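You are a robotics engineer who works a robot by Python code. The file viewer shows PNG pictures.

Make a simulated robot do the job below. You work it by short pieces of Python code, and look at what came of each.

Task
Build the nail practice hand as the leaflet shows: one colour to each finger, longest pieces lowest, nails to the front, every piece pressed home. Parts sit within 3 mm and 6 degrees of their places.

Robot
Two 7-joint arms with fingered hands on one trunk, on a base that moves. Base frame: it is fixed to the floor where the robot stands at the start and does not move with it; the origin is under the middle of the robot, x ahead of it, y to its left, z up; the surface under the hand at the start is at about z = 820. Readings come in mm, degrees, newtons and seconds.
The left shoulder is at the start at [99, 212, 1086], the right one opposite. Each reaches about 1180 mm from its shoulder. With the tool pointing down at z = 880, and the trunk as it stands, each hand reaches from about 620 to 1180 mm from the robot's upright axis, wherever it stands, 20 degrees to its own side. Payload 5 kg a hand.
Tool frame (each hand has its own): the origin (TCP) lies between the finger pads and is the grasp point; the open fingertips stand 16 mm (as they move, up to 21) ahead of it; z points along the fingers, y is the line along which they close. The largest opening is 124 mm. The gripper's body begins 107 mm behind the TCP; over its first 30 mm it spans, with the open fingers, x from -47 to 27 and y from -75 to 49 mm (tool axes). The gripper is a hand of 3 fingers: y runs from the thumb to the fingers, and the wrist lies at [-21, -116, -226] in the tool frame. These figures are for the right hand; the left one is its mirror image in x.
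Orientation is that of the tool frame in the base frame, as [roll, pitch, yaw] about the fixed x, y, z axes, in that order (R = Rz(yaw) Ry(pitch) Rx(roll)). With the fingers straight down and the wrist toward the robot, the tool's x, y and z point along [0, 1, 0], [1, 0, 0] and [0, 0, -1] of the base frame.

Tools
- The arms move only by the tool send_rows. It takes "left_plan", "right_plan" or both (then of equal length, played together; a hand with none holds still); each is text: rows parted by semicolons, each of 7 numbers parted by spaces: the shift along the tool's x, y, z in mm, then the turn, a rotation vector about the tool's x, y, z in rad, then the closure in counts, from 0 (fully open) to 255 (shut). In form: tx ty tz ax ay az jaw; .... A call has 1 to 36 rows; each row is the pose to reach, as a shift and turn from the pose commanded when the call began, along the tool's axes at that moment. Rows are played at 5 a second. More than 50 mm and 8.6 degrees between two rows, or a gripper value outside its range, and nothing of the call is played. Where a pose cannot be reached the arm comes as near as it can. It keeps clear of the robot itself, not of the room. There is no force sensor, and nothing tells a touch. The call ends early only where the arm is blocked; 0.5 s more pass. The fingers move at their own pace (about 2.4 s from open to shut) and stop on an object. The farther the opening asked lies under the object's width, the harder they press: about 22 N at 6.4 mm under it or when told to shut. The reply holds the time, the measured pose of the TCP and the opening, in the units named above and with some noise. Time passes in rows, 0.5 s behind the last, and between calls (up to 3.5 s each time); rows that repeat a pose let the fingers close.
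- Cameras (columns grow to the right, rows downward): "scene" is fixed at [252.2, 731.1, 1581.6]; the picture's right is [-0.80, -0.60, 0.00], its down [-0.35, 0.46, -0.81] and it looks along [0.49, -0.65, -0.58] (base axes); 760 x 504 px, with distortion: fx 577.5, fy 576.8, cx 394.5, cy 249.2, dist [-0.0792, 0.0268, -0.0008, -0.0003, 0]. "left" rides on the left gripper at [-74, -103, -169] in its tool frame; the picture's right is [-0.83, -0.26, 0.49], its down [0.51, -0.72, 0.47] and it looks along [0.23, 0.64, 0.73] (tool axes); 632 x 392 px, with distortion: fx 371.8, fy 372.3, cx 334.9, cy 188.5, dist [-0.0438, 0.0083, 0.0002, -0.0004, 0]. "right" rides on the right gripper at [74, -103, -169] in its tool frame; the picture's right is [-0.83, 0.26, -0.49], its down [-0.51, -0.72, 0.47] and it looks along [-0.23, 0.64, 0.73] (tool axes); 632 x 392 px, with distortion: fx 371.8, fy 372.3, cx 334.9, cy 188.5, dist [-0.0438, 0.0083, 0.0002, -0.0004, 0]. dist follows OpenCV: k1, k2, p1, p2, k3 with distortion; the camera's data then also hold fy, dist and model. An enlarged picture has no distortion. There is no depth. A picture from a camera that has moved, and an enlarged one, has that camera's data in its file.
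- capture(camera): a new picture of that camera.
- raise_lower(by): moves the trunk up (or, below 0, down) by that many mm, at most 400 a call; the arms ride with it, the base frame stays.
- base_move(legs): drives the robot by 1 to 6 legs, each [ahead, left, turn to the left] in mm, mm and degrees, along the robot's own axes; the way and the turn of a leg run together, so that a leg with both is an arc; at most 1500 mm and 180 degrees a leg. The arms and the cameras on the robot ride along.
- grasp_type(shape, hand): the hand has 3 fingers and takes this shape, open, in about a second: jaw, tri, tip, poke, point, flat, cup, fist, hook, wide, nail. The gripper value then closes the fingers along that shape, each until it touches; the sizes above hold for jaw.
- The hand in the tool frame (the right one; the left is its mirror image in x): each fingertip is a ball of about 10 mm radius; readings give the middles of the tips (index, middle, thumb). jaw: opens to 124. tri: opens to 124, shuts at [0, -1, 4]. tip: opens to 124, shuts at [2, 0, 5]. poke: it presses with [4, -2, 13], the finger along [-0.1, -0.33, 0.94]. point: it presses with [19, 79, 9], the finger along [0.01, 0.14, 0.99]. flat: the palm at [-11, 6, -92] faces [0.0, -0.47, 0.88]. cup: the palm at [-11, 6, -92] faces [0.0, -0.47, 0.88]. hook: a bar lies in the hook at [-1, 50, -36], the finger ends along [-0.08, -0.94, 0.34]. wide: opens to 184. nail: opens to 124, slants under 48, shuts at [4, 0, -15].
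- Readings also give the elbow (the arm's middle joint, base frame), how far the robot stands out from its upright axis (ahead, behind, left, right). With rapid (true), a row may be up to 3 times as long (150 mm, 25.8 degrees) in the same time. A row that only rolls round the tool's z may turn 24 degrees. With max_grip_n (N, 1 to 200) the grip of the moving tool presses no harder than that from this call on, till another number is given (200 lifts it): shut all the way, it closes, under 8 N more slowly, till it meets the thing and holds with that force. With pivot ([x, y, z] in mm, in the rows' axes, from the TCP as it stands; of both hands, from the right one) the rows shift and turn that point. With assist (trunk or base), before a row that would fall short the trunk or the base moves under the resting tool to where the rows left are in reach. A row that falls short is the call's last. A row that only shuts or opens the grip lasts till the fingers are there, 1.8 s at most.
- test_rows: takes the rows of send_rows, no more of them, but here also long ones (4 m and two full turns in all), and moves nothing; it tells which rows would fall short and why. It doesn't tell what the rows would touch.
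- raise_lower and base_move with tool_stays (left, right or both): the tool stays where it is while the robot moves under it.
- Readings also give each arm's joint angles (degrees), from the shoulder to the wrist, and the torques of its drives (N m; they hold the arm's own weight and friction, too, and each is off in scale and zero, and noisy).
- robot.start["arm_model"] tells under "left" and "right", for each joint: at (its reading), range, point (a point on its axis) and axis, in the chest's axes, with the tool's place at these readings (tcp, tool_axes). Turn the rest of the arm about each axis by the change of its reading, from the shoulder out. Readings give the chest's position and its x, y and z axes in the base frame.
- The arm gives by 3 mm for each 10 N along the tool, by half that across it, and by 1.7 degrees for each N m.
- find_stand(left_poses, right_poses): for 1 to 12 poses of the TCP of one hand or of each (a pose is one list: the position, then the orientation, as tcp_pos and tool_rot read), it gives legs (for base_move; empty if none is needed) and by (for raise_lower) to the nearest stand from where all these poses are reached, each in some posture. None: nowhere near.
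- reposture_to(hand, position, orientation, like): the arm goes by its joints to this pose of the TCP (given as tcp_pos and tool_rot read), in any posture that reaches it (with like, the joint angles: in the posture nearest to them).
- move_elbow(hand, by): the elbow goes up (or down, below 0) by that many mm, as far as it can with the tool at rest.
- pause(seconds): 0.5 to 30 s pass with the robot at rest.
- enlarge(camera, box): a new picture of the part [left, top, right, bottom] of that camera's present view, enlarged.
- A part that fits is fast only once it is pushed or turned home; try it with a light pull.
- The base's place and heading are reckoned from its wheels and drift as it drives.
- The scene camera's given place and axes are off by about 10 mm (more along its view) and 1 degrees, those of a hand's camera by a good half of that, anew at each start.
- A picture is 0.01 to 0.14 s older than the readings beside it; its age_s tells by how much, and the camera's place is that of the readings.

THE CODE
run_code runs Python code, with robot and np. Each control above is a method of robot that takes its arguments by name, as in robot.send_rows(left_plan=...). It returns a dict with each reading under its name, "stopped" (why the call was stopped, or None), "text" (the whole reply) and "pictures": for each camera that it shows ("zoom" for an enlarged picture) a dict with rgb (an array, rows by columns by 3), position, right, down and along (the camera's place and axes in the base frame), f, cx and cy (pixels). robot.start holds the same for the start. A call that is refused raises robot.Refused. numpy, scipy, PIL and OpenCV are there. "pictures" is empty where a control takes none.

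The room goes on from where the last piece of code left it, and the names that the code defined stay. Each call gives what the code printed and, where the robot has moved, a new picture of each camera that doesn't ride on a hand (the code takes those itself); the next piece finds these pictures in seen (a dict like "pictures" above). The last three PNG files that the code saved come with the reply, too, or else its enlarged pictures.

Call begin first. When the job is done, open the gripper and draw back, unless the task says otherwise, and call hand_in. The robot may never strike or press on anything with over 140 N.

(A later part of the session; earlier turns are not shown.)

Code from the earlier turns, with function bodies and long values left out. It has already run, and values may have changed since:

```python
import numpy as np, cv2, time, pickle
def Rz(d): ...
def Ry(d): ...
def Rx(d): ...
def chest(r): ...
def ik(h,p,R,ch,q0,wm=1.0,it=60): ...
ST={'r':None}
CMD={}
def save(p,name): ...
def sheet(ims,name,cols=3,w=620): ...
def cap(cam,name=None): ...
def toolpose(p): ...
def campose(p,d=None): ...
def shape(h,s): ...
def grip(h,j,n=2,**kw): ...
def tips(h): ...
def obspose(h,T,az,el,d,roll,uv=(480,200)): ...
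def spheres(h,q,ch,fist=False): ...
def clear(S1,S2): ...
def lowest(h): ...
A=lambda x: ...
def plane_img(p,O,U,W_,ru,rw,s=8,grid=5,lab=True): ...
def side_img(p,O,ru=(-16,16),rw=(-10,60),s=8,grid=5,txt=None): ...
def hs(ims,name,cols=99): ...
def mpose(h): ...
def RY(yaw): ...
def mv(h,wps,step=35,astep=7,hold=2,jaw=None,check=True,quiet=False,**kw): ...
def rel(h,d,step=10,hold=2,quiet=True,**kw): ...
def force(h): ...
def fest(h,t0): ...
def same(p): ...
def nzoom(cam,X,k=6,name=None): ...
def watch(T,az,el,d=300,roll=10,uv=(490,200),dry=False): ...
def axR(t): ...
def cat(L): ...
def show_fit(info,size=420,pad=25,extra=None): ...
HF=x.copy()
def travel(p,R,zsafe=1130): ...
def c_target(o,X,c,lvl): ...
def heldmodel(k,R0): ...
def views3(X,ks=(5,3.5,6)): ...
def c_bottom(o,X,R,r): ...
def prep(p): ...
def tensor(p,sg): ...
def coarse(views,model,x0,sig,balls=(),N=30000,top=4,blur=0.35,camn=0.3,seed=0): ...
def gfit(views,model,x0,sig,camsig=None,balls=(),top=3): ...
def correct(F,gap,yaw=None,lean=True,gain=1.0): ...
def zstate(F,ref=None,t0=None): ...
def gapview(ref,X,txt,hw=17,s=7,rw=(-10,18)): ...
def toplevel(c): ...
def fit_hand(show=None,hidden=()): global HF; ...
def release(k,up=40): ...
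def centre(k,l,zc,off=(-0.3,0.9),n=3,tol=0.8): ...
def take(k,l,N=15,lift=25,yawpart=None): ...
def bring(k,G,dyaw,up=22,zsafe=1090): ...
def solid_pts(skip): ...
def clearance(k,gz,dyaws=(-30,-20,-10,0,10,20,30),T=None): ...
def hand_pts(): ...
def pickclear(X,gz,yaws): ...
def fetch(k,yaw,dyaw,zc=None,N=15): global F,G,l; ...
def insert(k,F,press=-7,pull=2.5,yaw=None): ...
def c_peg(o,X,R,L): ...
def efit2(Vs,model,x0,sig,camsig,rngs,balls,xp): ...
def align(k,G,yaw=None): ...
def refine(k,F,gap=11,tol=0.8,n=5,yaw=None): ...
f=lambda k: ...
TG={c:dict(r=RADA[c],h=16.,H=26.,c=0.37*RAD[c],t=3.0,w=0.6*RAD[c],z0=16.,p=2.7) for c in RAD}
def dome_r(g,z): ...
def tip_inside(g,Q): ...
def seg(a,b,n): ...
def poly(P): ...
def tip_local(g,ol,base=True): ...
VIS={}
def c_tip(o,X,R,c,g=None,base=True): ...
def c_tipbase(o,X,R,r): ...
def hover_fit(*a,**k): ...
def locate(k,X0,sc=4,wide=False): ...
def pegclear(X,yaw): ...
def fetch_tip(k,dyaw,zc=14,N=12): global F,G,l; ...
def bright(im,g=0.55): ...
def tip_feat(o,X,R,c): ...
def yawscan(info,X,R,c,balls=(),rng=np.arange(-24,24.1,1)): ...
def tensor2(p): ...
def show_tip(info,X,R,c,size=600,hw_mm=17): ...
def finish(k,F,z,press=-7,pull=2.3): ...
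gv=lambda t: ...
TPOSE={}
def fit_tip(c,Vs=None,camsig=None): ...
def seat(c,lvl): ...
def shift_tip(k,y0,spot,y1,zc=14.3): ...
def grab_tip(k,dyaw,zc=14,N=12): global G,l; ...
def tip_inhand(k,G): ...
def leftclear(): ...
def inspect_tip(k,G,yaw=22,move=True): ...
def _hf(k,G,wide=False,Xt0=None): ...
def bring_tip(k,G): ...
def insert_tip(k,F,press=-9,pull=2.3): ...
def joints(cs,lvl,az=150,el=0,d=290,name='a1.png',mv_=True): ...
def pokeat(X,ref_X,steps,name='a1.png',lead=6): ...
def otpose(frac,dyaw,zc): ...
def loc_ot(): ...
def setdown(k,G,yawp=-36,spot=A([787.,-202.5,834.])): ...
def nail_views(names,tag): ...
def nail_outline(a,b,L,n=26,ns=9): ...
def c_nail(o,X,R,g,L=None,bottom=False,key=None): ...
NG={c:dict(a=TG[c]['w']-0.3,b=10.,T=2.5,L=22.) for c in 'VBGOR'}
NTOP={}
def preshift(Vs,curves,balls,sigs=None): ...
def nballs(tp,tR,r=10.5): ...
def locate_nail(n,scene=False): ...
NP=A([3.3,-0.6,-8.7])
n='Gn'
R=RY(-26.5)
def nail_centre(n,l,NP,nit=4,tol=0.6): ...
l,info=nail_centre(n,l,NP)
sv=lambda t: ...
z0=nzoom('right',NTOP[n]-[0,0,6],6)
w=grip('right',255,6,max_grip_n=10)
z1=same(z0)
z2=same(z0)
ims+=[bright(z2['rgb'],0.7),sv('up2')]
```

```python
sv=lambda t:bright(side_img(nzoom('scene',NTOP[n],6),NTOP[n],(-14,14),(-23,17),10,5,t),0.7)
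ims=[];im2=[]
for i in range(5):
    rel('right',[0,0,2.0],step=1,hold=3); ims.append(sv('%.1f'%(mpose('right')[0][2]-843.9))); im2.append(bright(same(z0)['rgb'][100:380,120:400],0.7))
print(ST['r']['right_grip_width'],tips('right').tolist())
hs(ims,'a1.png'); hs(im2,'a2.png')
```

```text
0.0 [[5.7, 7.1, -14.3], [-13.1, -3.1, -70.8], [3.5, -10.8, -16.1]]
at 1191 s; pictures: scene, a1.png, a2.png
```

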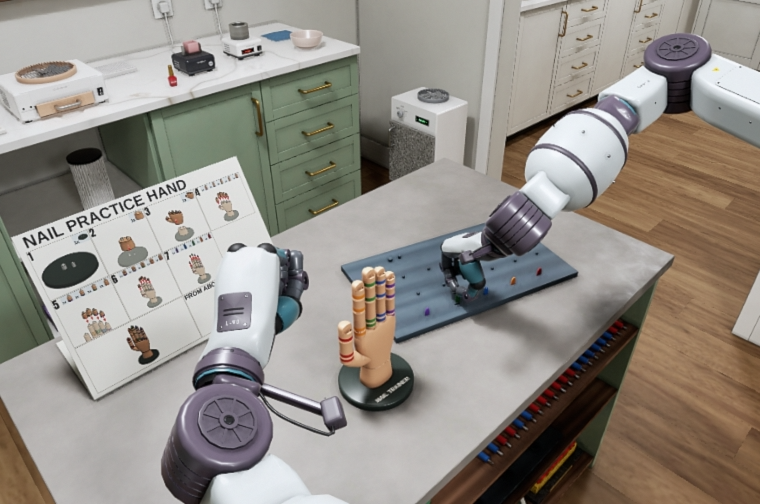

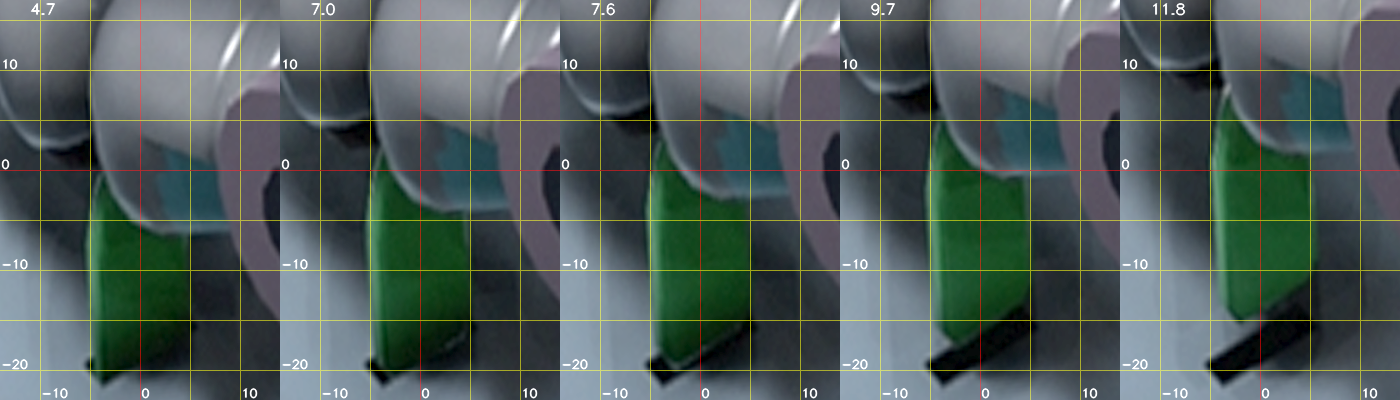

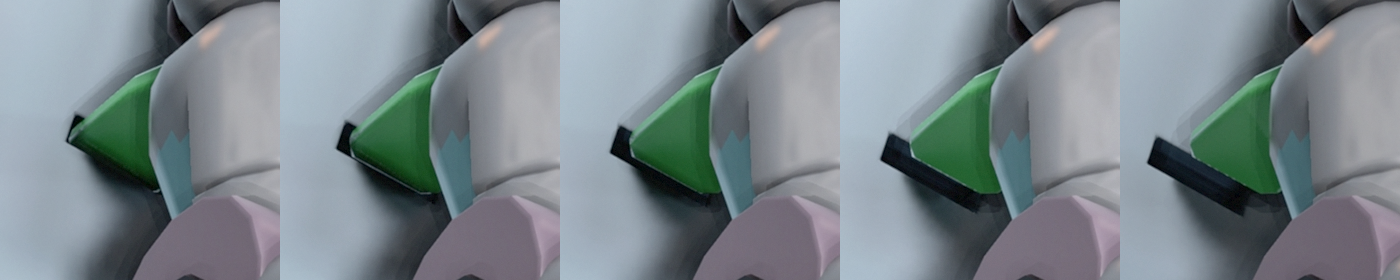

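```python
rel('right',[0,0,30],step=8,hold=0)
watch(seat('G',2)+[0,5,32],120,6,320,20); print(lowest('left'))
GN=dict(p=A([3.7,-1.5,-8.0]),R=RY(0).T@np.eye(3))
R=RY(HF[3]); X=seat('G',2)+[-5,0,27+25+22]
travel(X-R@GN['p'],R,1150); print(leftclear(),ST['r']['right_grip_width'],tips('right').tolist())
tp,tR=mpose('right'); X0=tp+tR@GN['p']
Vs=[nzoom('left',X0-[0,0,10],6),nzoom('right',X0-[0,0,12],6),nzoom('scene',X0-[0,0,12],6)]
Rn=Rz(HF[3])
ims=[bright(plane_img(Vs[0],X0+Rn@[-1.2,0,0],Rn@[0,-1,0],[0,0,1],(-14,14),(-30,8),18,2),0.7),bright(side_img(Vs[0],X0,(-14,14),(-30,8),18,0),0.7),bright(plane_img(Vs[2],X0+Rn@[-1.2,0,0],Rn@[0,-1,0],[0,0,1],(-14,14),(-30,8),18,2),0.7)]
hs(ims,'a1.png'); sheet(Vs,'a2.png',3,632)
```

```text
[247, 267, 235, 259, 255, 262, 268, 237, 235, 183, 156, 129, 102, 177, 242]
(124, 111) 0.0 [[5.7, 7.1, -14.3], [-13.1, -3.1, -70.8], [3.5, -10.8, -16.1]]
at 1198 s; pictures: scene, a1.png, a2.png
```

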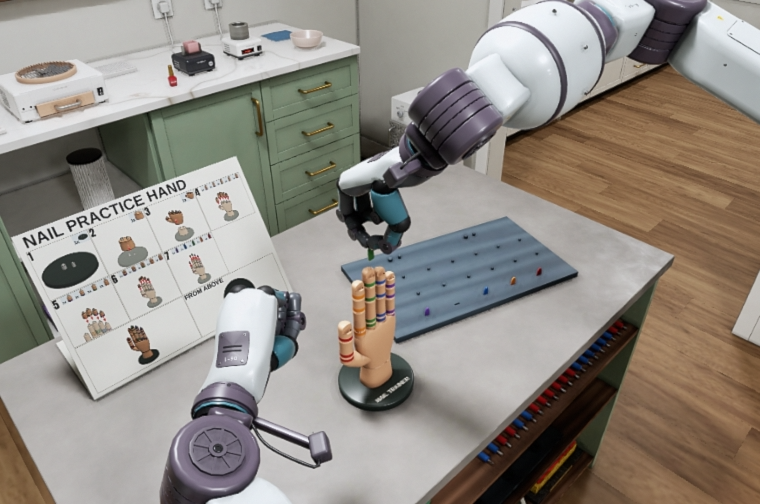

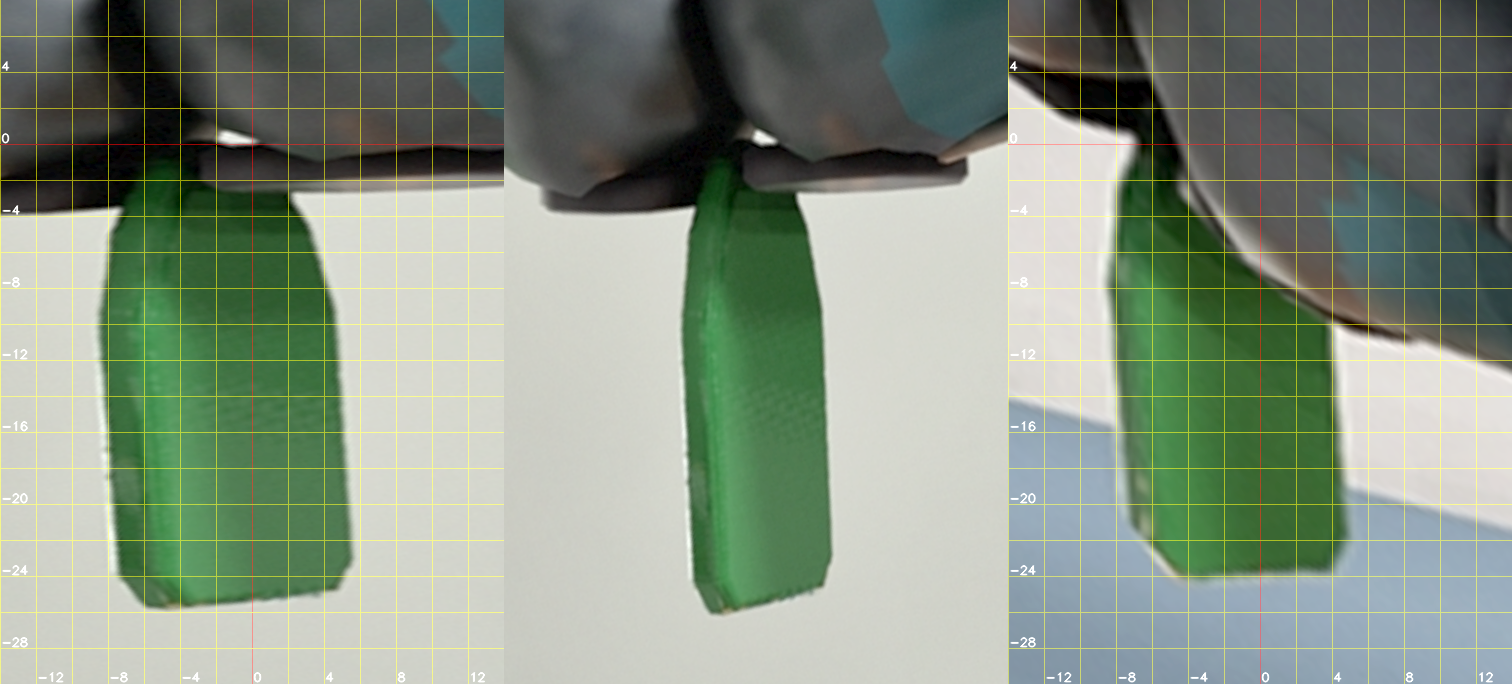

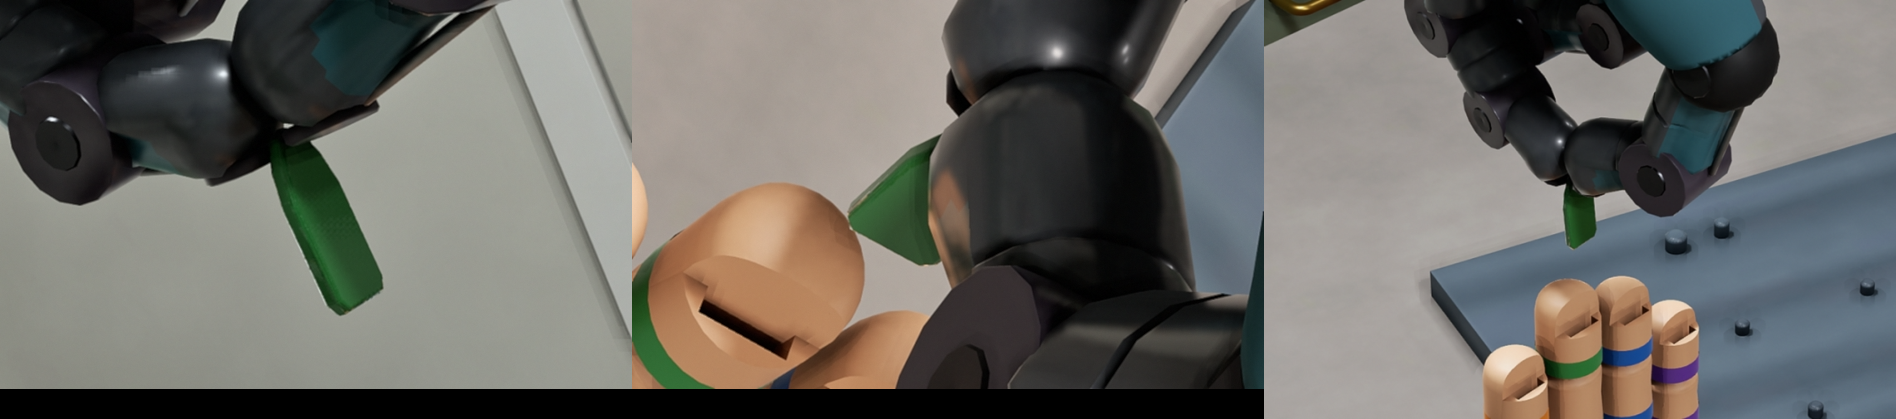

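```python
def wtest(T,az,el,d,roll=20,uv=(490,200)):
    p,R=obspose('left',T,az,el,d,roll,uv); ch=chest(ST['r'])
    q,e,m=ik('left',p,R,ch,ST['r']['left_joint angles'],wm=0); S=spheres('left',q,ch,True); P=hand_pts()
    Rr=spheres('right',ST['r']['right_joint angles'],ch)
    return dict(p=p.round().tolist(),q=q.round().tolist(),e=round(e),m=round(m),low=min(round(a[2]-r-820) for a,r in S),model=round(min(np.linalg.norm(P-c,axis=1).min()-r for c,r in S)),right=round(clear(S,Rr)))
T=seat('G',2)+[0,0,25]
for az in (85,95,105,140,150,160,170):
    for d in (300,):
        for roll in (20,):
            print(az,d,roll,wtest(T,az,6,d,roll))
print(ST['r']['left_joint angles'], robot.start['arm_model']['left'].keys() if isinstance(robot.start['arm_model']['left'],dict) else '')
```

```text
85 300 20 {'p': [770.0, 295.0, 1075.0], 'q': [88.0, 36.0, -30.0, 48.0, 137.0, -93.0, -69.0], 'e': 0, 'm': 22, 'low': 148, 'model': 105, 'right': 84}
95 300 20 {'p': [752.0, 311.0, 1075.0], 'q': [78.0, 43.0, -26.0, 64.0, 138.0, -79.0, -66.0], 'e': 0, 'm': 26, 'low': 115, 'model': 103, 'right': 87}
105 300 20 {'p': [730.0, 324.0, 1075.0], 'q': [69.0, 49.0, -21.0, 77.0, 138.0, -65.0, -63.0], 'e': 0, 'm': 26, 'low': 98, 'model': 102, 'right': 89}
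140 300 20 {'p': [645.0, 337.0, 1075.0], 'q': [31.0, 71.0, -5.0, 116.0, 133.0, -8.0, -51.0], 'e': 0, 'm': 28, 'low': 167, 'model': 103, 'right': 87}
150 300 20 {'p': [621.0, 331.0, 1075.0], 'q': [20.0, 83.0, -5.0, 125.0, 136.0, 15.0, -48.0], 'e': 0, 'm': 19, 'low': 213, 'model': 105, 'right': 82}
160 300 20 {'p': [599.0, 321.0, 1075.0], 'q': [16.0, 84.0, -3.0, 134.0, 150.0, 32.0, -63.0], 'e': 0, 'm': 10, 'low': 217, 'model': 108, 'right': 76}
170 300 20 {'p': [578.0, 307.0, 1075.0], 'q': [27.0, 79.0, -14.0, 141.0, 158.0, 49.0, -77.0], 'e': 0, 'm': 3, 'low': 204, 'model': 111, 'right': 71}
[51.2, 59.3, -10.5, 95.0, 138.3, -44.7, -58.8] dict_keys(['at', 'range', 'point', 'axis', 'slides', 'tcp', 'tool_axes'])
at 1198 s; pictures: none, as the robot has not moved
```

```python
def swing(T,azs,el=5,d=300):
    for az in azs:
        t=wtest(T,az,el,d)
        if t['low']<45 or t['model']<45 or t['right']<35 or t['e']>2: raise RuntimeError(str(t))
        watch(T,az,el,d,20)
    rel('left',[0,0,0],hold=2)
for v in Vs: v['cp']=campose(v)
VA=list(Vs)
T=seat('G',2)+[0,0,40]
swing(T,(105,92,84),4); print(leftclear(),min(lowest('left')))
e1=nzoom('left',X0-[0,0,12],6); e1['cp']=campose(e1)
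swing(T,(100,120,140,150,160),4); print(leftclear(),min(lowest('left')),ST['r']['left_joint angles'])
e2=nzoom('left',X0-[0,0,12],6); e2['cp']=campose(e2)
hs([bright(side_img(e,X0,(-14,14),(-30,8),20,2),0.7) for e in (e1,e2)],'a1.png')
save(cap('left'),'a2.png')
```

```text
(108, 80) 147
(113, 75) 223 [13.1, 87.0, -1.3, 134.0, 144.0, 34.3, -55.3]
at 1209 s; pictures: scene, a1.png, a2.png
```

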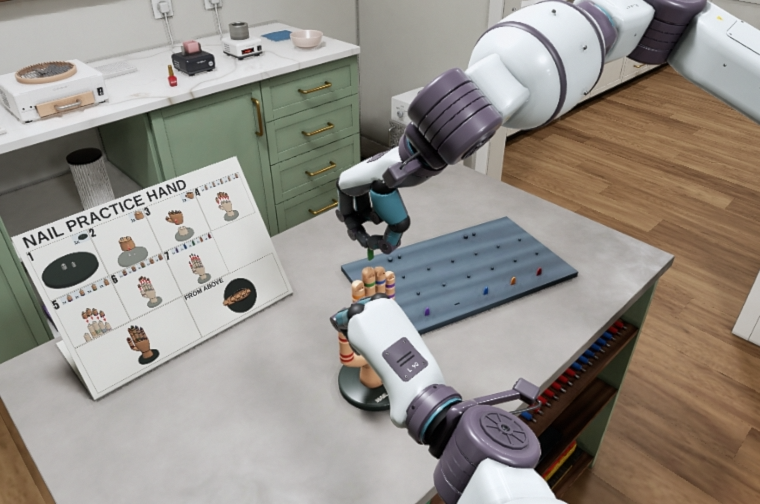

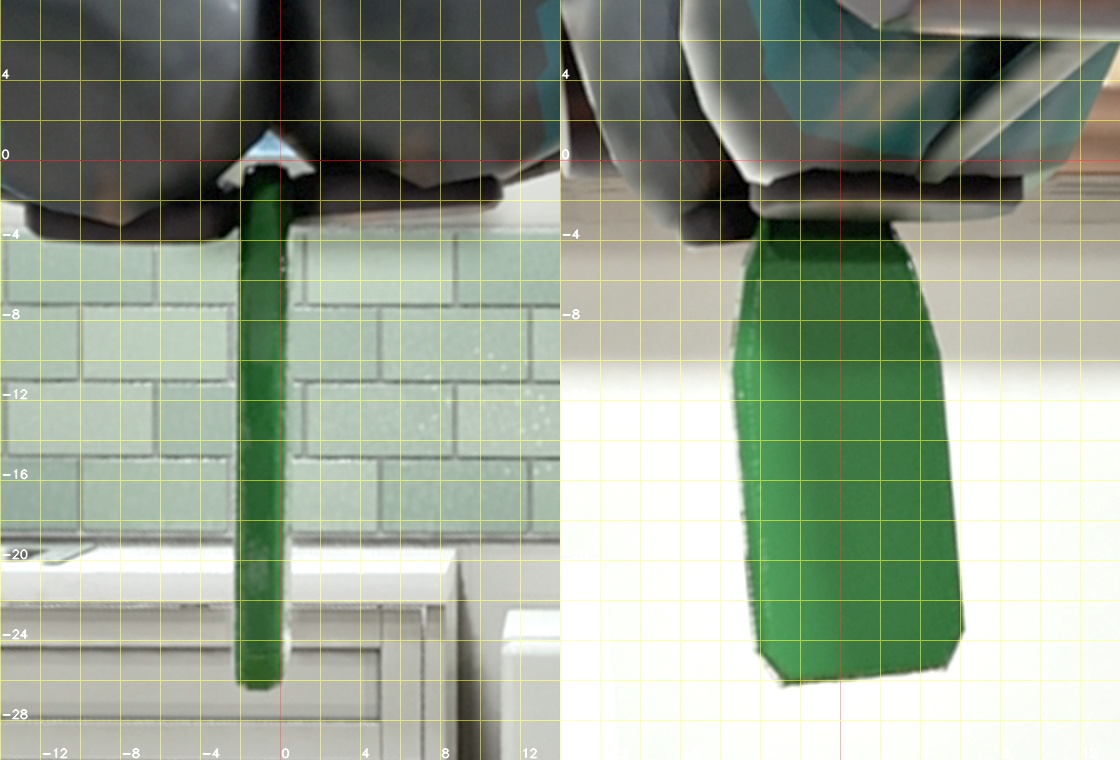

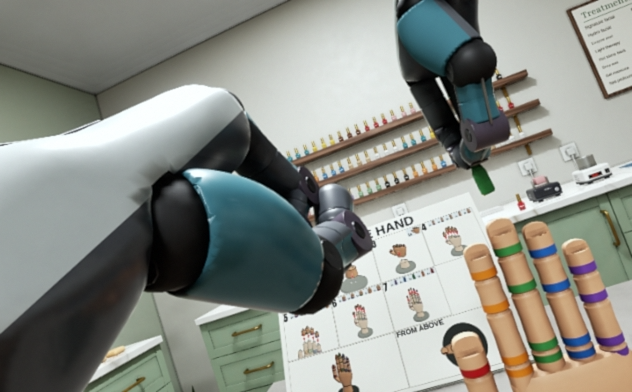

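```python
open('lib37.py','w').write('''
from scipy.spatial import ConvexHull
def nail_verts(g):
    a,L,T,bv=g['a'],g['L'],g['T'],0.25
    H=[(a-1.0,0),(a,1.6),(a,L-10.2),(0.81*a,L-4.6),(0.45*a,L-1.0),(0,L)]
    I=[(a-1.0-bv*0.5,bv),(a-bv,1.7),(a-bv,L-10.2),(0.81*a-bv,L-4.7),(0.45*a-bv*0.7,L-1.2),(0,L-bv)]
    V=[]
    for O,x in ((H,T/2-bv),(I,T/2)):
        for y,z in O:
            for s in ((1,-1) if y>0 else (1,)):
                V+=[(x,s*y,z),(-x,s*y,z)]
    return A(V)
def c_nl(o,X,R,g,zmin=-1,zmax=21,key=0):
    V=nail_verts(g); kk=('nl',key,tuple(np.round(o,3)))
    if kk not in VIS:
        ol=R.T@(o-X); d=V.mean(0)-ol; d/=np.linalg.norm(d); u=np.cross(d,[0.01,0.02,1]); u/=np.linalg.norm(u); v=np.cross(d,u)
        W=V-ol; uv=np.c_[W@u,W@v]/(W@d)[:,None]*np.linalg.norm(ol); h=ConvexHull(uv).vertices; I=[]
        for i,j in zip(h,np.roll(h,-1)):
            ln=np.linalg.norm(uv[i]-uv[j]); m=int(round(ln/0.6))
            if ln<0.7: continue
            for t in (np.arange(m)+0.5)/m:
                z=V[i,2]*(1-t)+V[j,2]*t
                if zmin<=z<=zmax: I.append((i,j,t))
        VIS[kk]=A(I)
    I=VIS[kk]; i=I[:,0].astype(int); j=I[:,1].astype(int); t=I[:,2:3]
    P=V[i]*(1-t)+V[j]*t; T=V[j]-V[i]; T/=np.linalg.norm(T,axis=1)[:,None]
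    return X+P@R.T,T@R.T
def nR(x): return Rz(x[2])@Rx(x[0])@Ry(x[1])
''')
exec(open('lib37.py').read())
NS={c:dict(a=TG[c]['w']-0.55,L=26.,T=2.4) for c in 'VBGOR'}
Vs=[e2,VA[1],VA[2],e1,VA[0]]
for i,p in enumerate(Vs): p['key']=i
tp,tR=toolpose(VA[1]); B=nballs(tp,tR,10)
Xb=X0+[0.5,-1.3,-26]; x0=np.r_[Xb,-5,0,HF[3],5.15,2.4]
def model(x,o,p): return c_nl(o,x[:3],nR(x[3:6]),dict(a=x[6],L=26,T=x[7]))
for it in range(2):
    VIS.clear()
    x,cov,info=efit2(Vs,model,x0,[2,2,2,5,5,5,.4,.3],[.7,.3,.4,.7,.7],(0.9,0.6,0.45),B,x0); x0=x
    print(x,np.sqrt(np.diag(cov)),[int(f['inl'].sum()) for f in info])
sheet(show_fit(info,380),'a1.png',5,380)
```

```text
[ 661.16  195.59 1094.79   -5.18   -0.79   -7.74    5.15    2.25] [0.31 0.33 0.36 0.29 0.22 0.94 0.03 0.15] [83, 38, 62, 75, 80]
[ 661.18  195.63 1094.85   -5.19   -0.82   -8.1     5.15    2.19] [0.31 0.33 0.36 0.28 0.23 0.96 0.03 0.16] [83, 38, 59, 75, 79]
at 1209 s; pictures: a1.png
```

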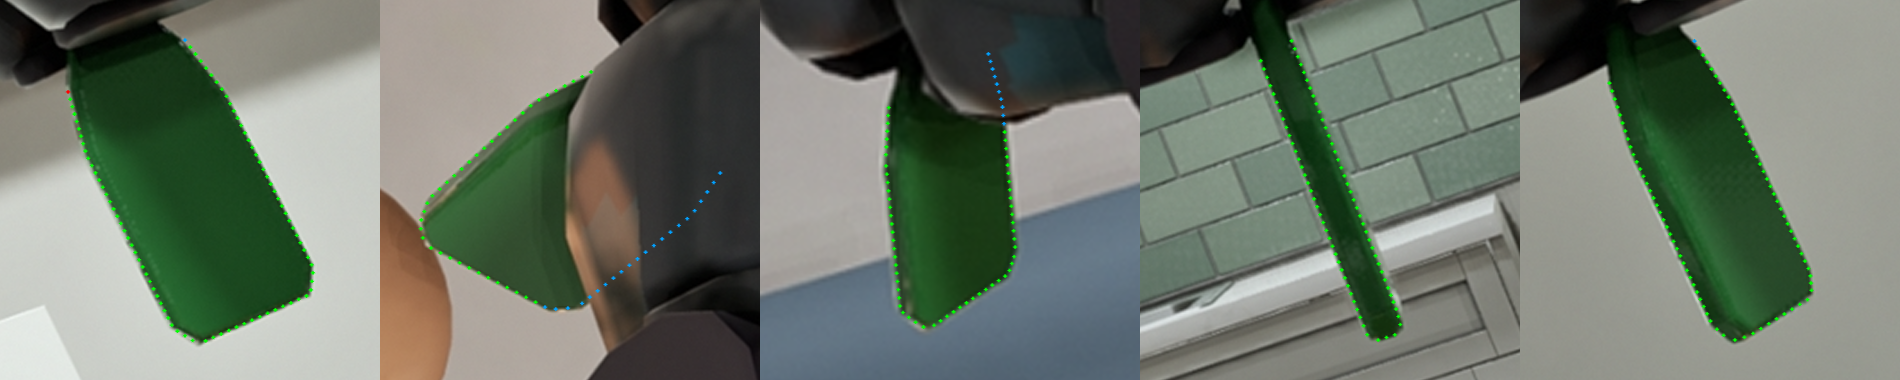

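```python
open('lib38.py','w').write('''
def slot_local(c): g=TG[c]; return A([-(g['c']+g['t']/2),0,g['h']])
def nail_fit(n,GN,Xt0=None,wide=False,cams=('left','right','scene'),free=True):
    c=n[0]; g=NS[c]; tp,tR=mpose('right'); Xn0=tp+tR@GN['p']; Rn0=tR@GN['R']
    if Xt0 is None: Xt0=np.r_[HF[:3]+Rz(HF[3])@TPOSE[c][0],HF[3]+TPOSE[c][1]]
    Xc=(Xn0+[0,0,10]+Xt0[:3]+[0,0,14])/2
    Vs=[nzoom(cm,Xc,6 if cm!='right' else 5) for cm in cams]; VIS.clear(); B=nballs(tp,tR,10)
    for i,p in enumerate(Vs): p['key']=i
    def tipm(x,o,p,Xn,Rn):
        P,T=c_tip(o,x[:3],Rz(x[3]),c); kk=('occ',p['key'])
        if kk not in VIS:
            ol=Rn.T@(o-Xn); Q=(P-Xn)@Rn; m=np.ones(len(P),bool)
            for xs in (-1.2,0,1.2):
                t=(xs-ol[0])/(Q[:,0]-ol[0]); W=ol+t[:,None]*(Q-ol)
                m&=~((t<1.004)&(abs(W[:,1])<g['a']+0.5)&(W[:,2]>-0.5)&(W[:,2]<26))
            VIS[kk]=(m,len(P),c_tip(o,Xt0[:3],Rz(Xt0[3]),c)[0].shape)
        m=VIS[kk][0]
        return (P[m],T[m]) if len(m)==len(P) else (P,T)
    zmin=max(-1,Xt0[2]+TG[c]['h']-Xn0[2]+1.5)
    nm=lambda x,o,p:c_nl(o,x[:3],Rn0@nR(x[3:6]),g,zmin=zmin)
    s=1.2 if wide else 0.7
    dn=coarse(Vs,nm,np.r_[Xn0,0,0,0],[s,s,s,1.5,1.5,1.5],B,N=8000,top=1)[0]; xn=np.r_[Xn0,0,0,0]+dn
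    tm=lambda x,o,p:tipm(x,o,p,xn[:3],Rn0@nR(xn[3:6]))
    dt=coarse(Vs,tm,Xt0,[s,s,s*0.6,1],B,N=6000,top=1)[0]
    model=lambda x,o,p:cat([nm(x[:6],o,p),tm(x[6:],o,p)])
    x0=np.r_[xn,Xt0+dt]; xp=np.r_[Xn0,0,0,0,Xt0]
    x,cov,info=efit2(Vs,model,x0,[2,2,2,4,4,3,2,2,1.5,2],[dict(left=.8,right=.5,scene=.4)[cm] for cm in cams],(0.9,0.6,0.4),B,xp)
    Rn=Rn0@nR(x[3:6]); Rt=Rz(x[9]); S=x[6:9]+Rt@slot_local(c); d=Rt.T@(x[:3]-S); M=Rt.T@Rn
    J=np.zeros((3,10)); J[:,:3]=Rt.T; J[:,6:9]=-Rt.T; sd=np.sqrt(np.diag(J@cov@J.T))
    ang=A([np.degrees(np.arctan2(M[0,2],M[2,2])),np.degrees(np.arctan2(M[1,2],M[2,2])),np.degrees(np.arctan2(M[1,0],M[0,0]))])
    print('nail-slot',d,'+-',sd,'top leans back/left, yaw',ang.round(1),'tip moved',(x[6:]-Xt0).round(1),'inl',[int(f['inl'].sum()) for f in info],flush=True)
    ir=cams.index('right') if 'right' in cams else None
    tp2=tp if ir is None else toolpose(Vs[ir])[0]+(info[ir]['cp'][0]-campose(Vs[ir])[0]); tR2=tR if ir is None else toolpose(Vs[ir])[1]
    return dict(d=d,ang=ang,Xt=x[6:],Xn=x[:3],Rn=Rn,Rt=Rt,S=S,info=info,G=dict(p=tR2.T@(x[:3]-tp2),R=tR2.T@Rn))
def nail_move(F,want,lean=None,gain=1.0,step=2.0):
    p,R=CMD['right']; G=F['G']; Q=np.eye(3)
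    if lean is not None: Q=F['Rt']@Ry(lean)@F['Rn'].T
    d=A(want)-F['d']; d[:2]*=gain; b=p+R@G['p']; R2=Q@R
    mv('right',[(b+F['Rt']@d-R2@G['p'],R2)],step=step,astep=2,hold=3,check=False,quiet=True)
''')
exec(open('lib38.py').read())
Rn=nR(x[3:6]); GN=dict(p=tR.T@(x[:3]-tp),R=tR.T@Rn); print(GN)
c='G'; Xt=np.r_[HF[:3]+Rz(HF[3])@TPOSE[c][0],HF[3]+TPOSE[c][1]]; S=Xt[:3]+Rz(Xt[3])@slot_local(c); print(S)
swing(S+[0,0,6],(152,),5)
Rt=Rz(Xt[3])@Ry(-1.5)@GN['R'].T
mv('right',[(S+Rz(Xt[3])@[-2.2,0,15]-Rt@GN['p'],Rt)],step=4,astep=2,hold=3,quiet=True)
F=nail_fit(n,GN,wide=True); sheet(show_fit(F['info'],600),'a1.png',3,600); print(leftclear())
```

```text
{'p': array([ 2.59, -0.84, 17.89]), 'R': array([[-0.02,  1.  ,  0.09],
       [ 1.  ,  0.02, -0.01],
       [-0.01,  0.09, -1.  ]])}
[ 662.16  195.83 1064.27]
nail-slot [-3.24  0.26 15.76] +- [0.1  0.08 0.08] top leans back/left, yaw [-2.7  1.7  2. ] tip moved [ 0.2 -0.6 -0.8 -0.5] inl [235, 144, 207]
(109, 82)
at 1212 s; pictures: scene, a1.png
```

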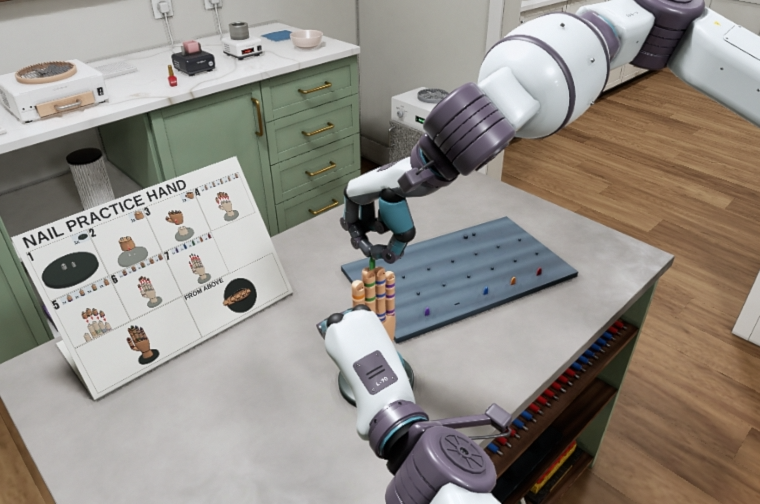

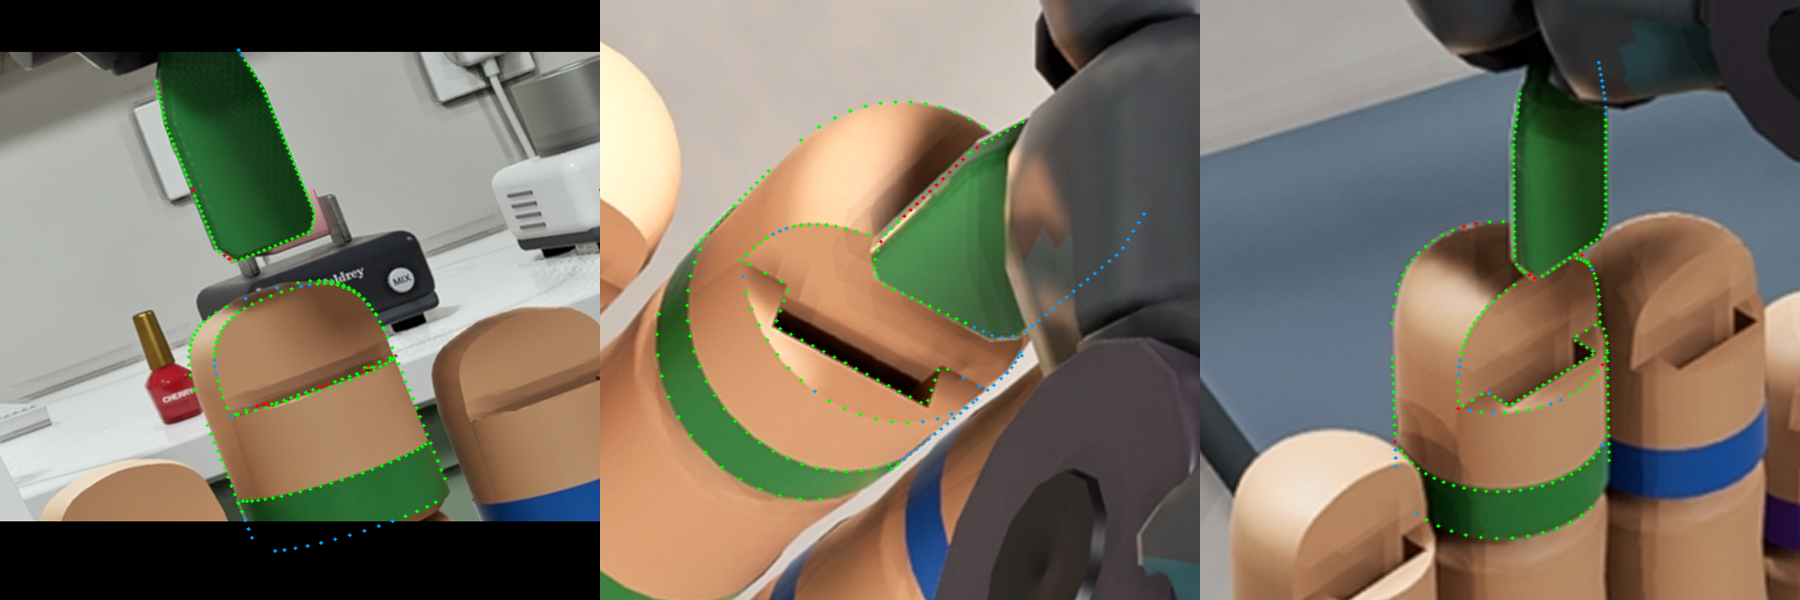

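```python
nail_move(F,[-1.5,0,5],lean=-1.5); F=nail_fit(n,F['G'],F['Xt'])
for i in range(4):
    d=F['d']
    if abs(d[0]-0.05)<0.3 and abs(d[1])<0.45 and d[2]<3.8: break
    nail_move(F,[0.1,0,2.5],gain=0.7,step=1); F=nail_fit(n,F['G'],F['Xt'])
sheet(show_fit(F['info'],600),'a1.png',3,600)
```

```text
nail-slot [0.83 0.31 4.93] +- [0.11 0.09 0.08] top leans back/left, yaw [-1.6 -0.4  0.5] tip moved [ 0.5 -0.3 -0.   0. ] inl [217, 119, 185]
nail-slot [0.12 0.94 1.81] +- [0.25 0.14 0.27] top leans back/left, yaw [ 0.7 -0.8 -2.3] tip moved [ 0.2 -0.2 -0.3  0. ] inl [221, 109, 177]
nail-slot [ 0.44 -0.74  2.89] +- [0.12 0.09 0.09] top leans back/left, yaw [-1.5 -0.3 -0. ] tip moved [ 0.   0.1  0.1 -0.2] inl [217, 124, 180]
nail-slot [0.37 0.62 3.18] +- [0.19 0.12 0.19] top leans back/left, yaw [-1.9 -0.2 -0.9] tip moved [ 0.2 -0.3 -0.   0.5] inl [223, 48, 188]
nail-slot [-0.08  0.83  2.46] +- [0.11 0.09 0.08] top leans back/left, yaw [-0.5 -0.7 -0.2] tip moved [ 0.   0.1 -0.2 -0.3] inl [229, 118, 187]
at 1218 s; pictures: scene, a1.png
```

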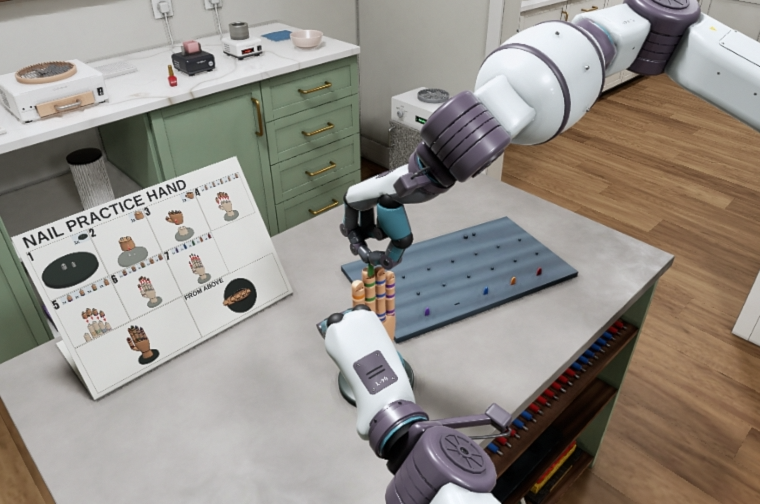

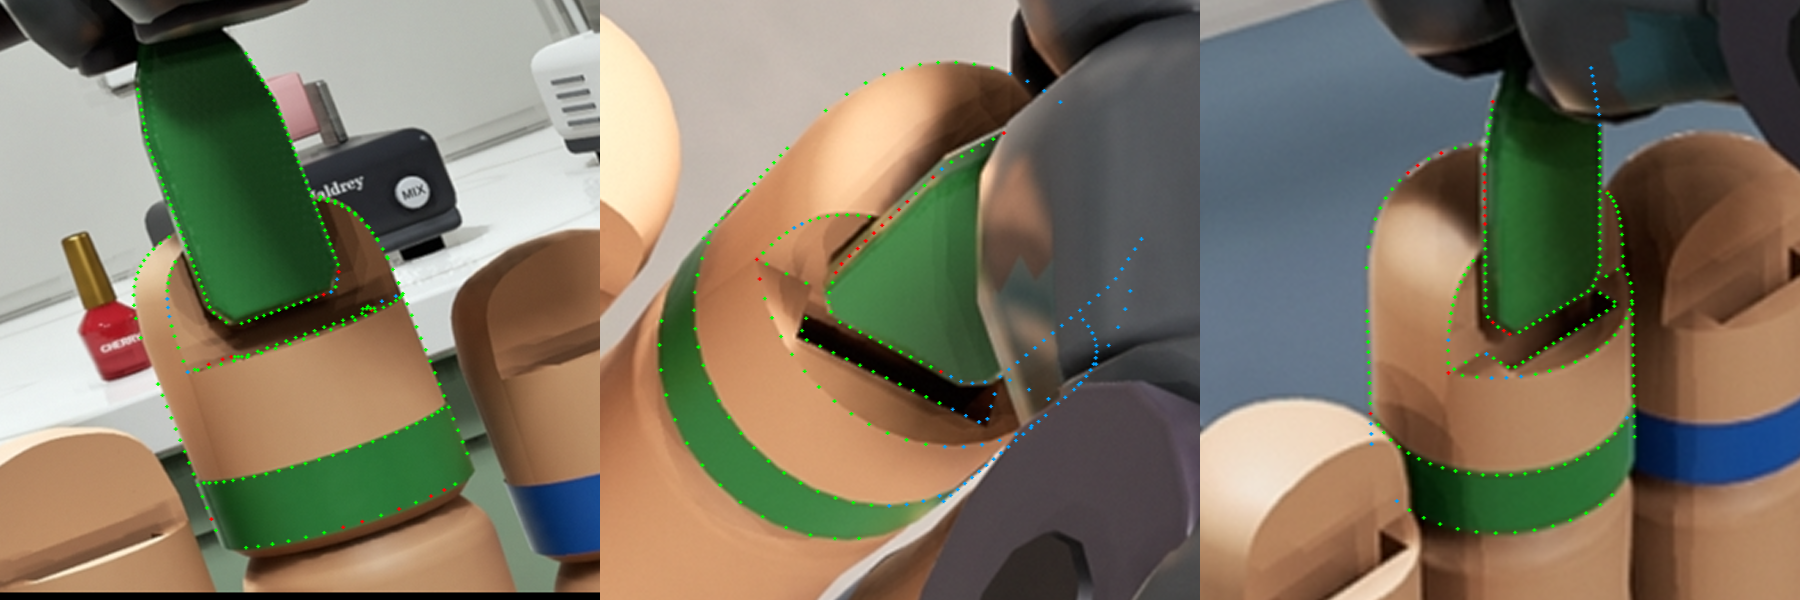

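```python
def nview(F,txt,ref):
    z=same(ref); z['cp']=ref['cp']; return bright(side_img(z,F['S'],(-13,13),(-12,32),9,0,txt),0.7)
def nstate(F,t0):
    tp,tR=mpose('right'); G=F['G']; m=F['Rt'].T@(tp+tR@G['p']-F['S']); cb=F['Rt'].T@(CMD['right'][0]+CMD['right'][1]@G['p']-F['S'])
    print('cmd',cb.round(1),'meas',m.round(1),'F',fest('right',t0).round(1),tips('right')[[0,2]].tolist()); return m
ref=nzoom('left',F['S']+[0,0,10],6); ref['cp']=F['info'][0]['cp'] if 0 else campose(ref)
refs=nzoom('scene',F['S']+[0,0,10],6); refs['cp']=campose(refs)
t0=force('right')[1]; nstate(F,t0); I1=[nview(F,'0',ref)]; I2=[nview(F,'0',refs)]
for i,d in enumerate([[0,-0.25,-2],[0,0,-2],[0,0,-2]]):
    rel('right',F['Rt']@A(d),step=0.7,hold=3); nstate(F,t0); I1.append(nview(F,str(i+1),ref)); I2.append(nview(F,str(i+1),refs))
hs(I1+I2,'a1.png')
```

```text
cmd [-1.7 -0.6  1. ] meas [-1.3  0.7  1.4] F [-0. -0. -0.] [[5.7, 7.1, -14.3], [3.5, -10.8, -16.1]]
cmd [-1.7 -0.9 -1. ] meas [-2.3 -0.7 -1. ] F [ 0.3  0.4 -1.2] [[5.7, 7.1, -14.3], [3.5, -10.8, -16.1]]
cmd [-1.7 -0.9 -3. ] meas [-1.5 -0.5 -2.6] F [-0.9  0.3 -0.6] [[5.7, 7.1, -14.3], [3.5, -10.8, -16.1]]
cmd [-1.7 -0.9 -5. ] meas [-1.5  0.5 -4.4] F [ 0.6  0.1 -0.9] [[5.7, 7.1, -14.3], [3.5, -10.8, -16.1]]
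at 1222 s; pictures: scene, a1.png
```

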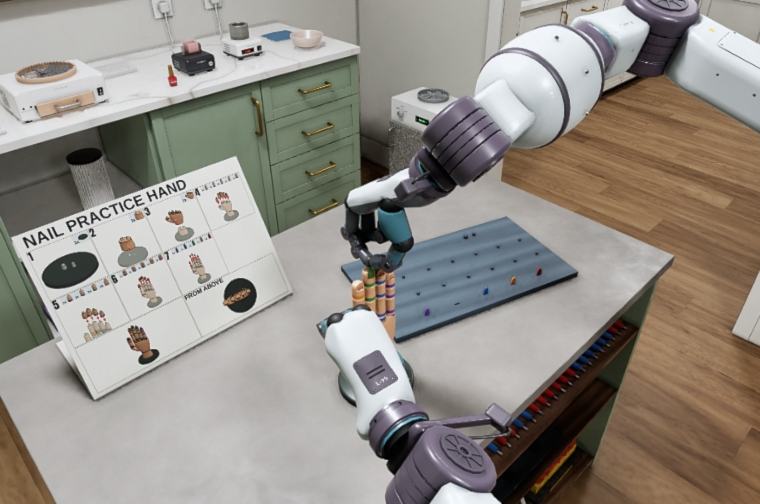

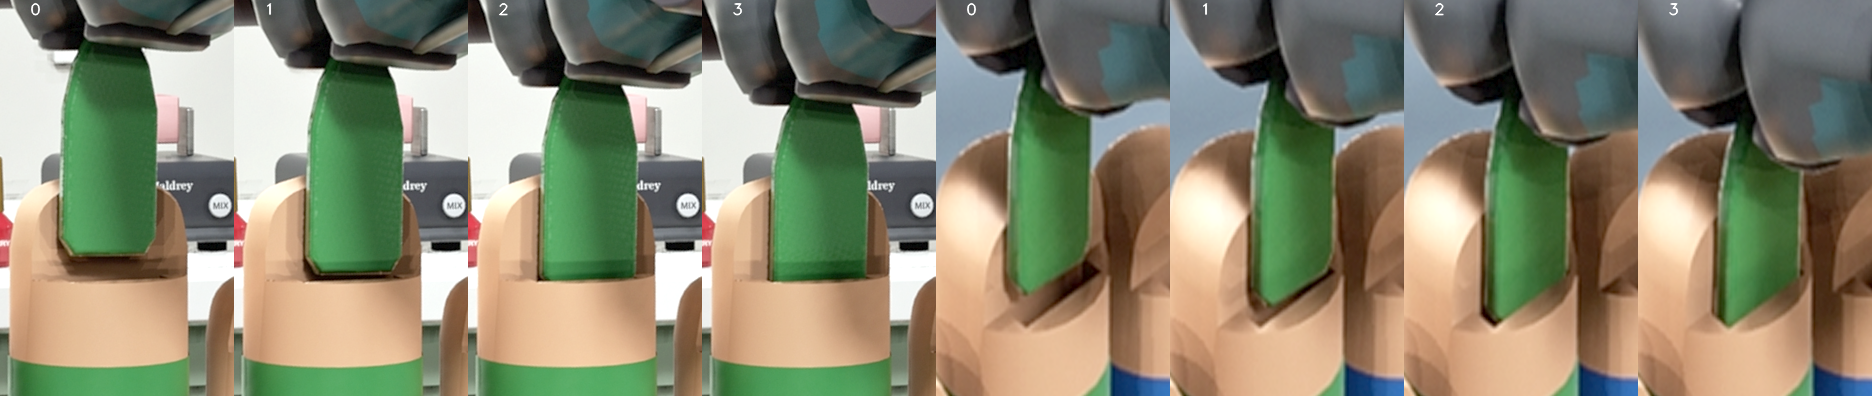

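```python
I1=[]
for i,d in enumerate([[0,0,-2],[0,0,-2],[0,0,-2],[0,0,-2]]):
    rel('right',F['Rt']@A(d),step=0.7,hold=3); nstate(F,t0); z=same(ref); z['cp']=ref['cp']; I1.append(bright(side_img(z,F['S'],(-13,13),(-12,26),16,2,str(i+4)),0.7))
hs(I1,'a1.png')
```

```text
cmd [-1.7 -0.9 -7. ] meas [-2.3  0.1 -5.6] F [0.7 0.1 0. ] [[5.7, 7.1, -14.3], [3.8, -10.3, -16.9]]
cmd [-1.7 -0.9 -9. ] meas [-2.3  0.  -6.9] F [1.5 0.7 2.4] [[5.7, 7.1, -14.3], [3.8, -10.3, -16.9]]
cmd [ -1.7  -0.9 -11. ] meas [-2.9  0.5 -7.4] F [3.2 1.  4. ] [[5.6, 5.8, -13.9], [3.8, -10.3, -16.9]]
cmd [ -1.7  -0.9 -13. ] meas [-3.1 -0.2 -6.9] F [2.6 1.1 5.6] [[5.6, 5.3, -14.8], [3.8, -10.3, -16.9]]
at 1227 s; pictures: scene, a1.png
```

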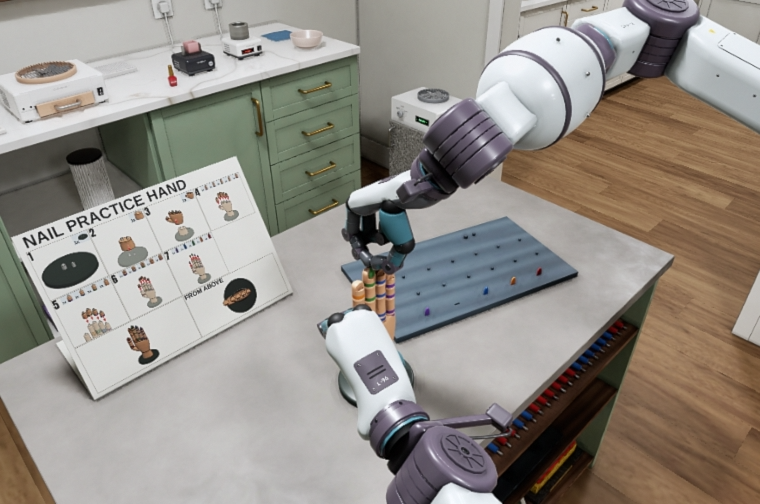

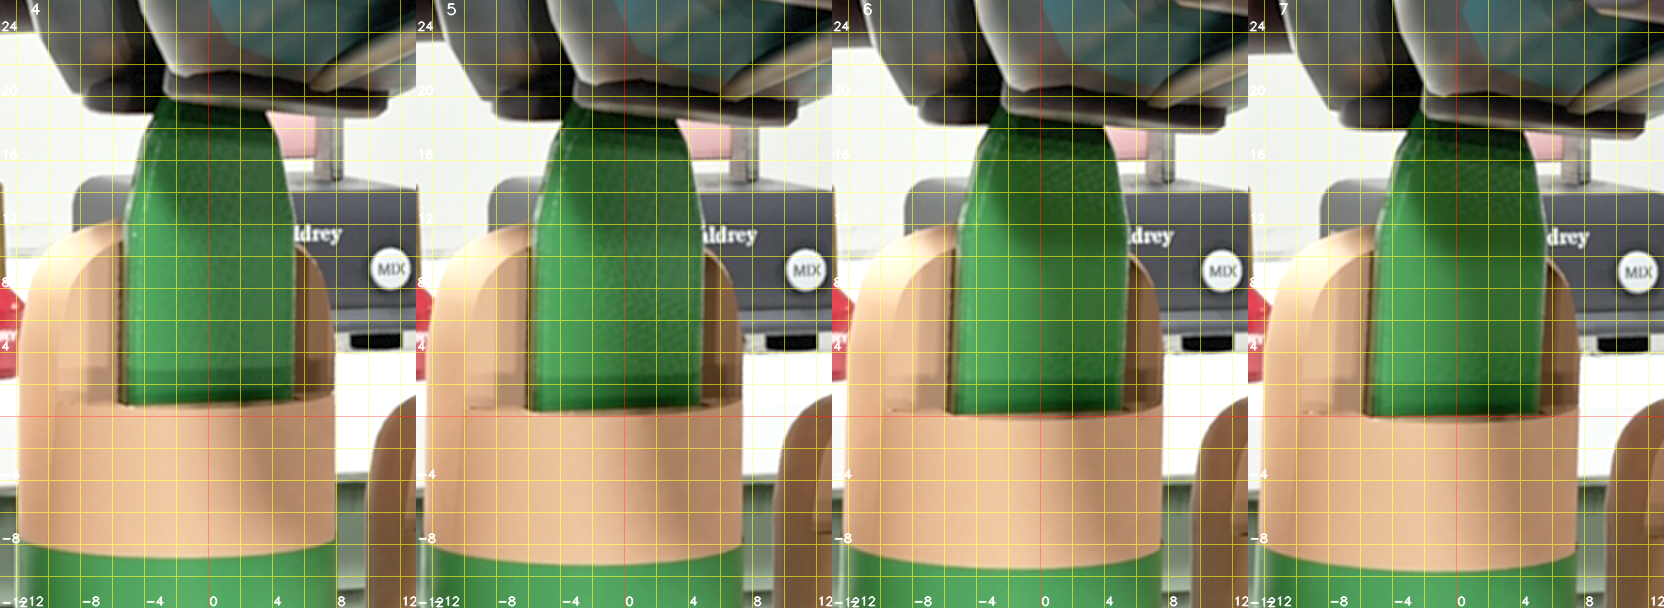

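```python
I1=[]
for i,d in enumerate([[1.0,0,-1.5],[0.6,0,-1.5],[0.4,0,-1.5]]):
    rel('right',F['Rt']@A(d),step=0.7,hold=3); nstate(F,t0); z=same(ref); z['cp']=ref['cp']; I1.append(bright(side_img(z,F['S'],(-13,13),(-12,26),16,2,str(i+8)),0.7))
hs(I1,'a1.png')
```

```text
cmd [ -0.7  -0.9 -14.5] meas [-2.  -0.8 -7.8] F [1.3 0.4 6.8] [[7.4, 6.0, -15.1], [3.8, -10.3, -16.9]]
cmd [ -0.1  -0.9 -16. ] meas [-1.6 -0.9 -8.1] F [0.9 0.2 7.2] [[7.4, 6.0, -15.1], [3.4, -11.2, -17.0]]
cmd [  0.3  -0.9 -17.5] meas [ 0.1  0.4 -8.8] F [2.2 0.3 8.9] [[7.4, 6.0, -15.1], [3.4, -11.2, -17.0]]
at 1231 s; pictures: scene, a1.png
```

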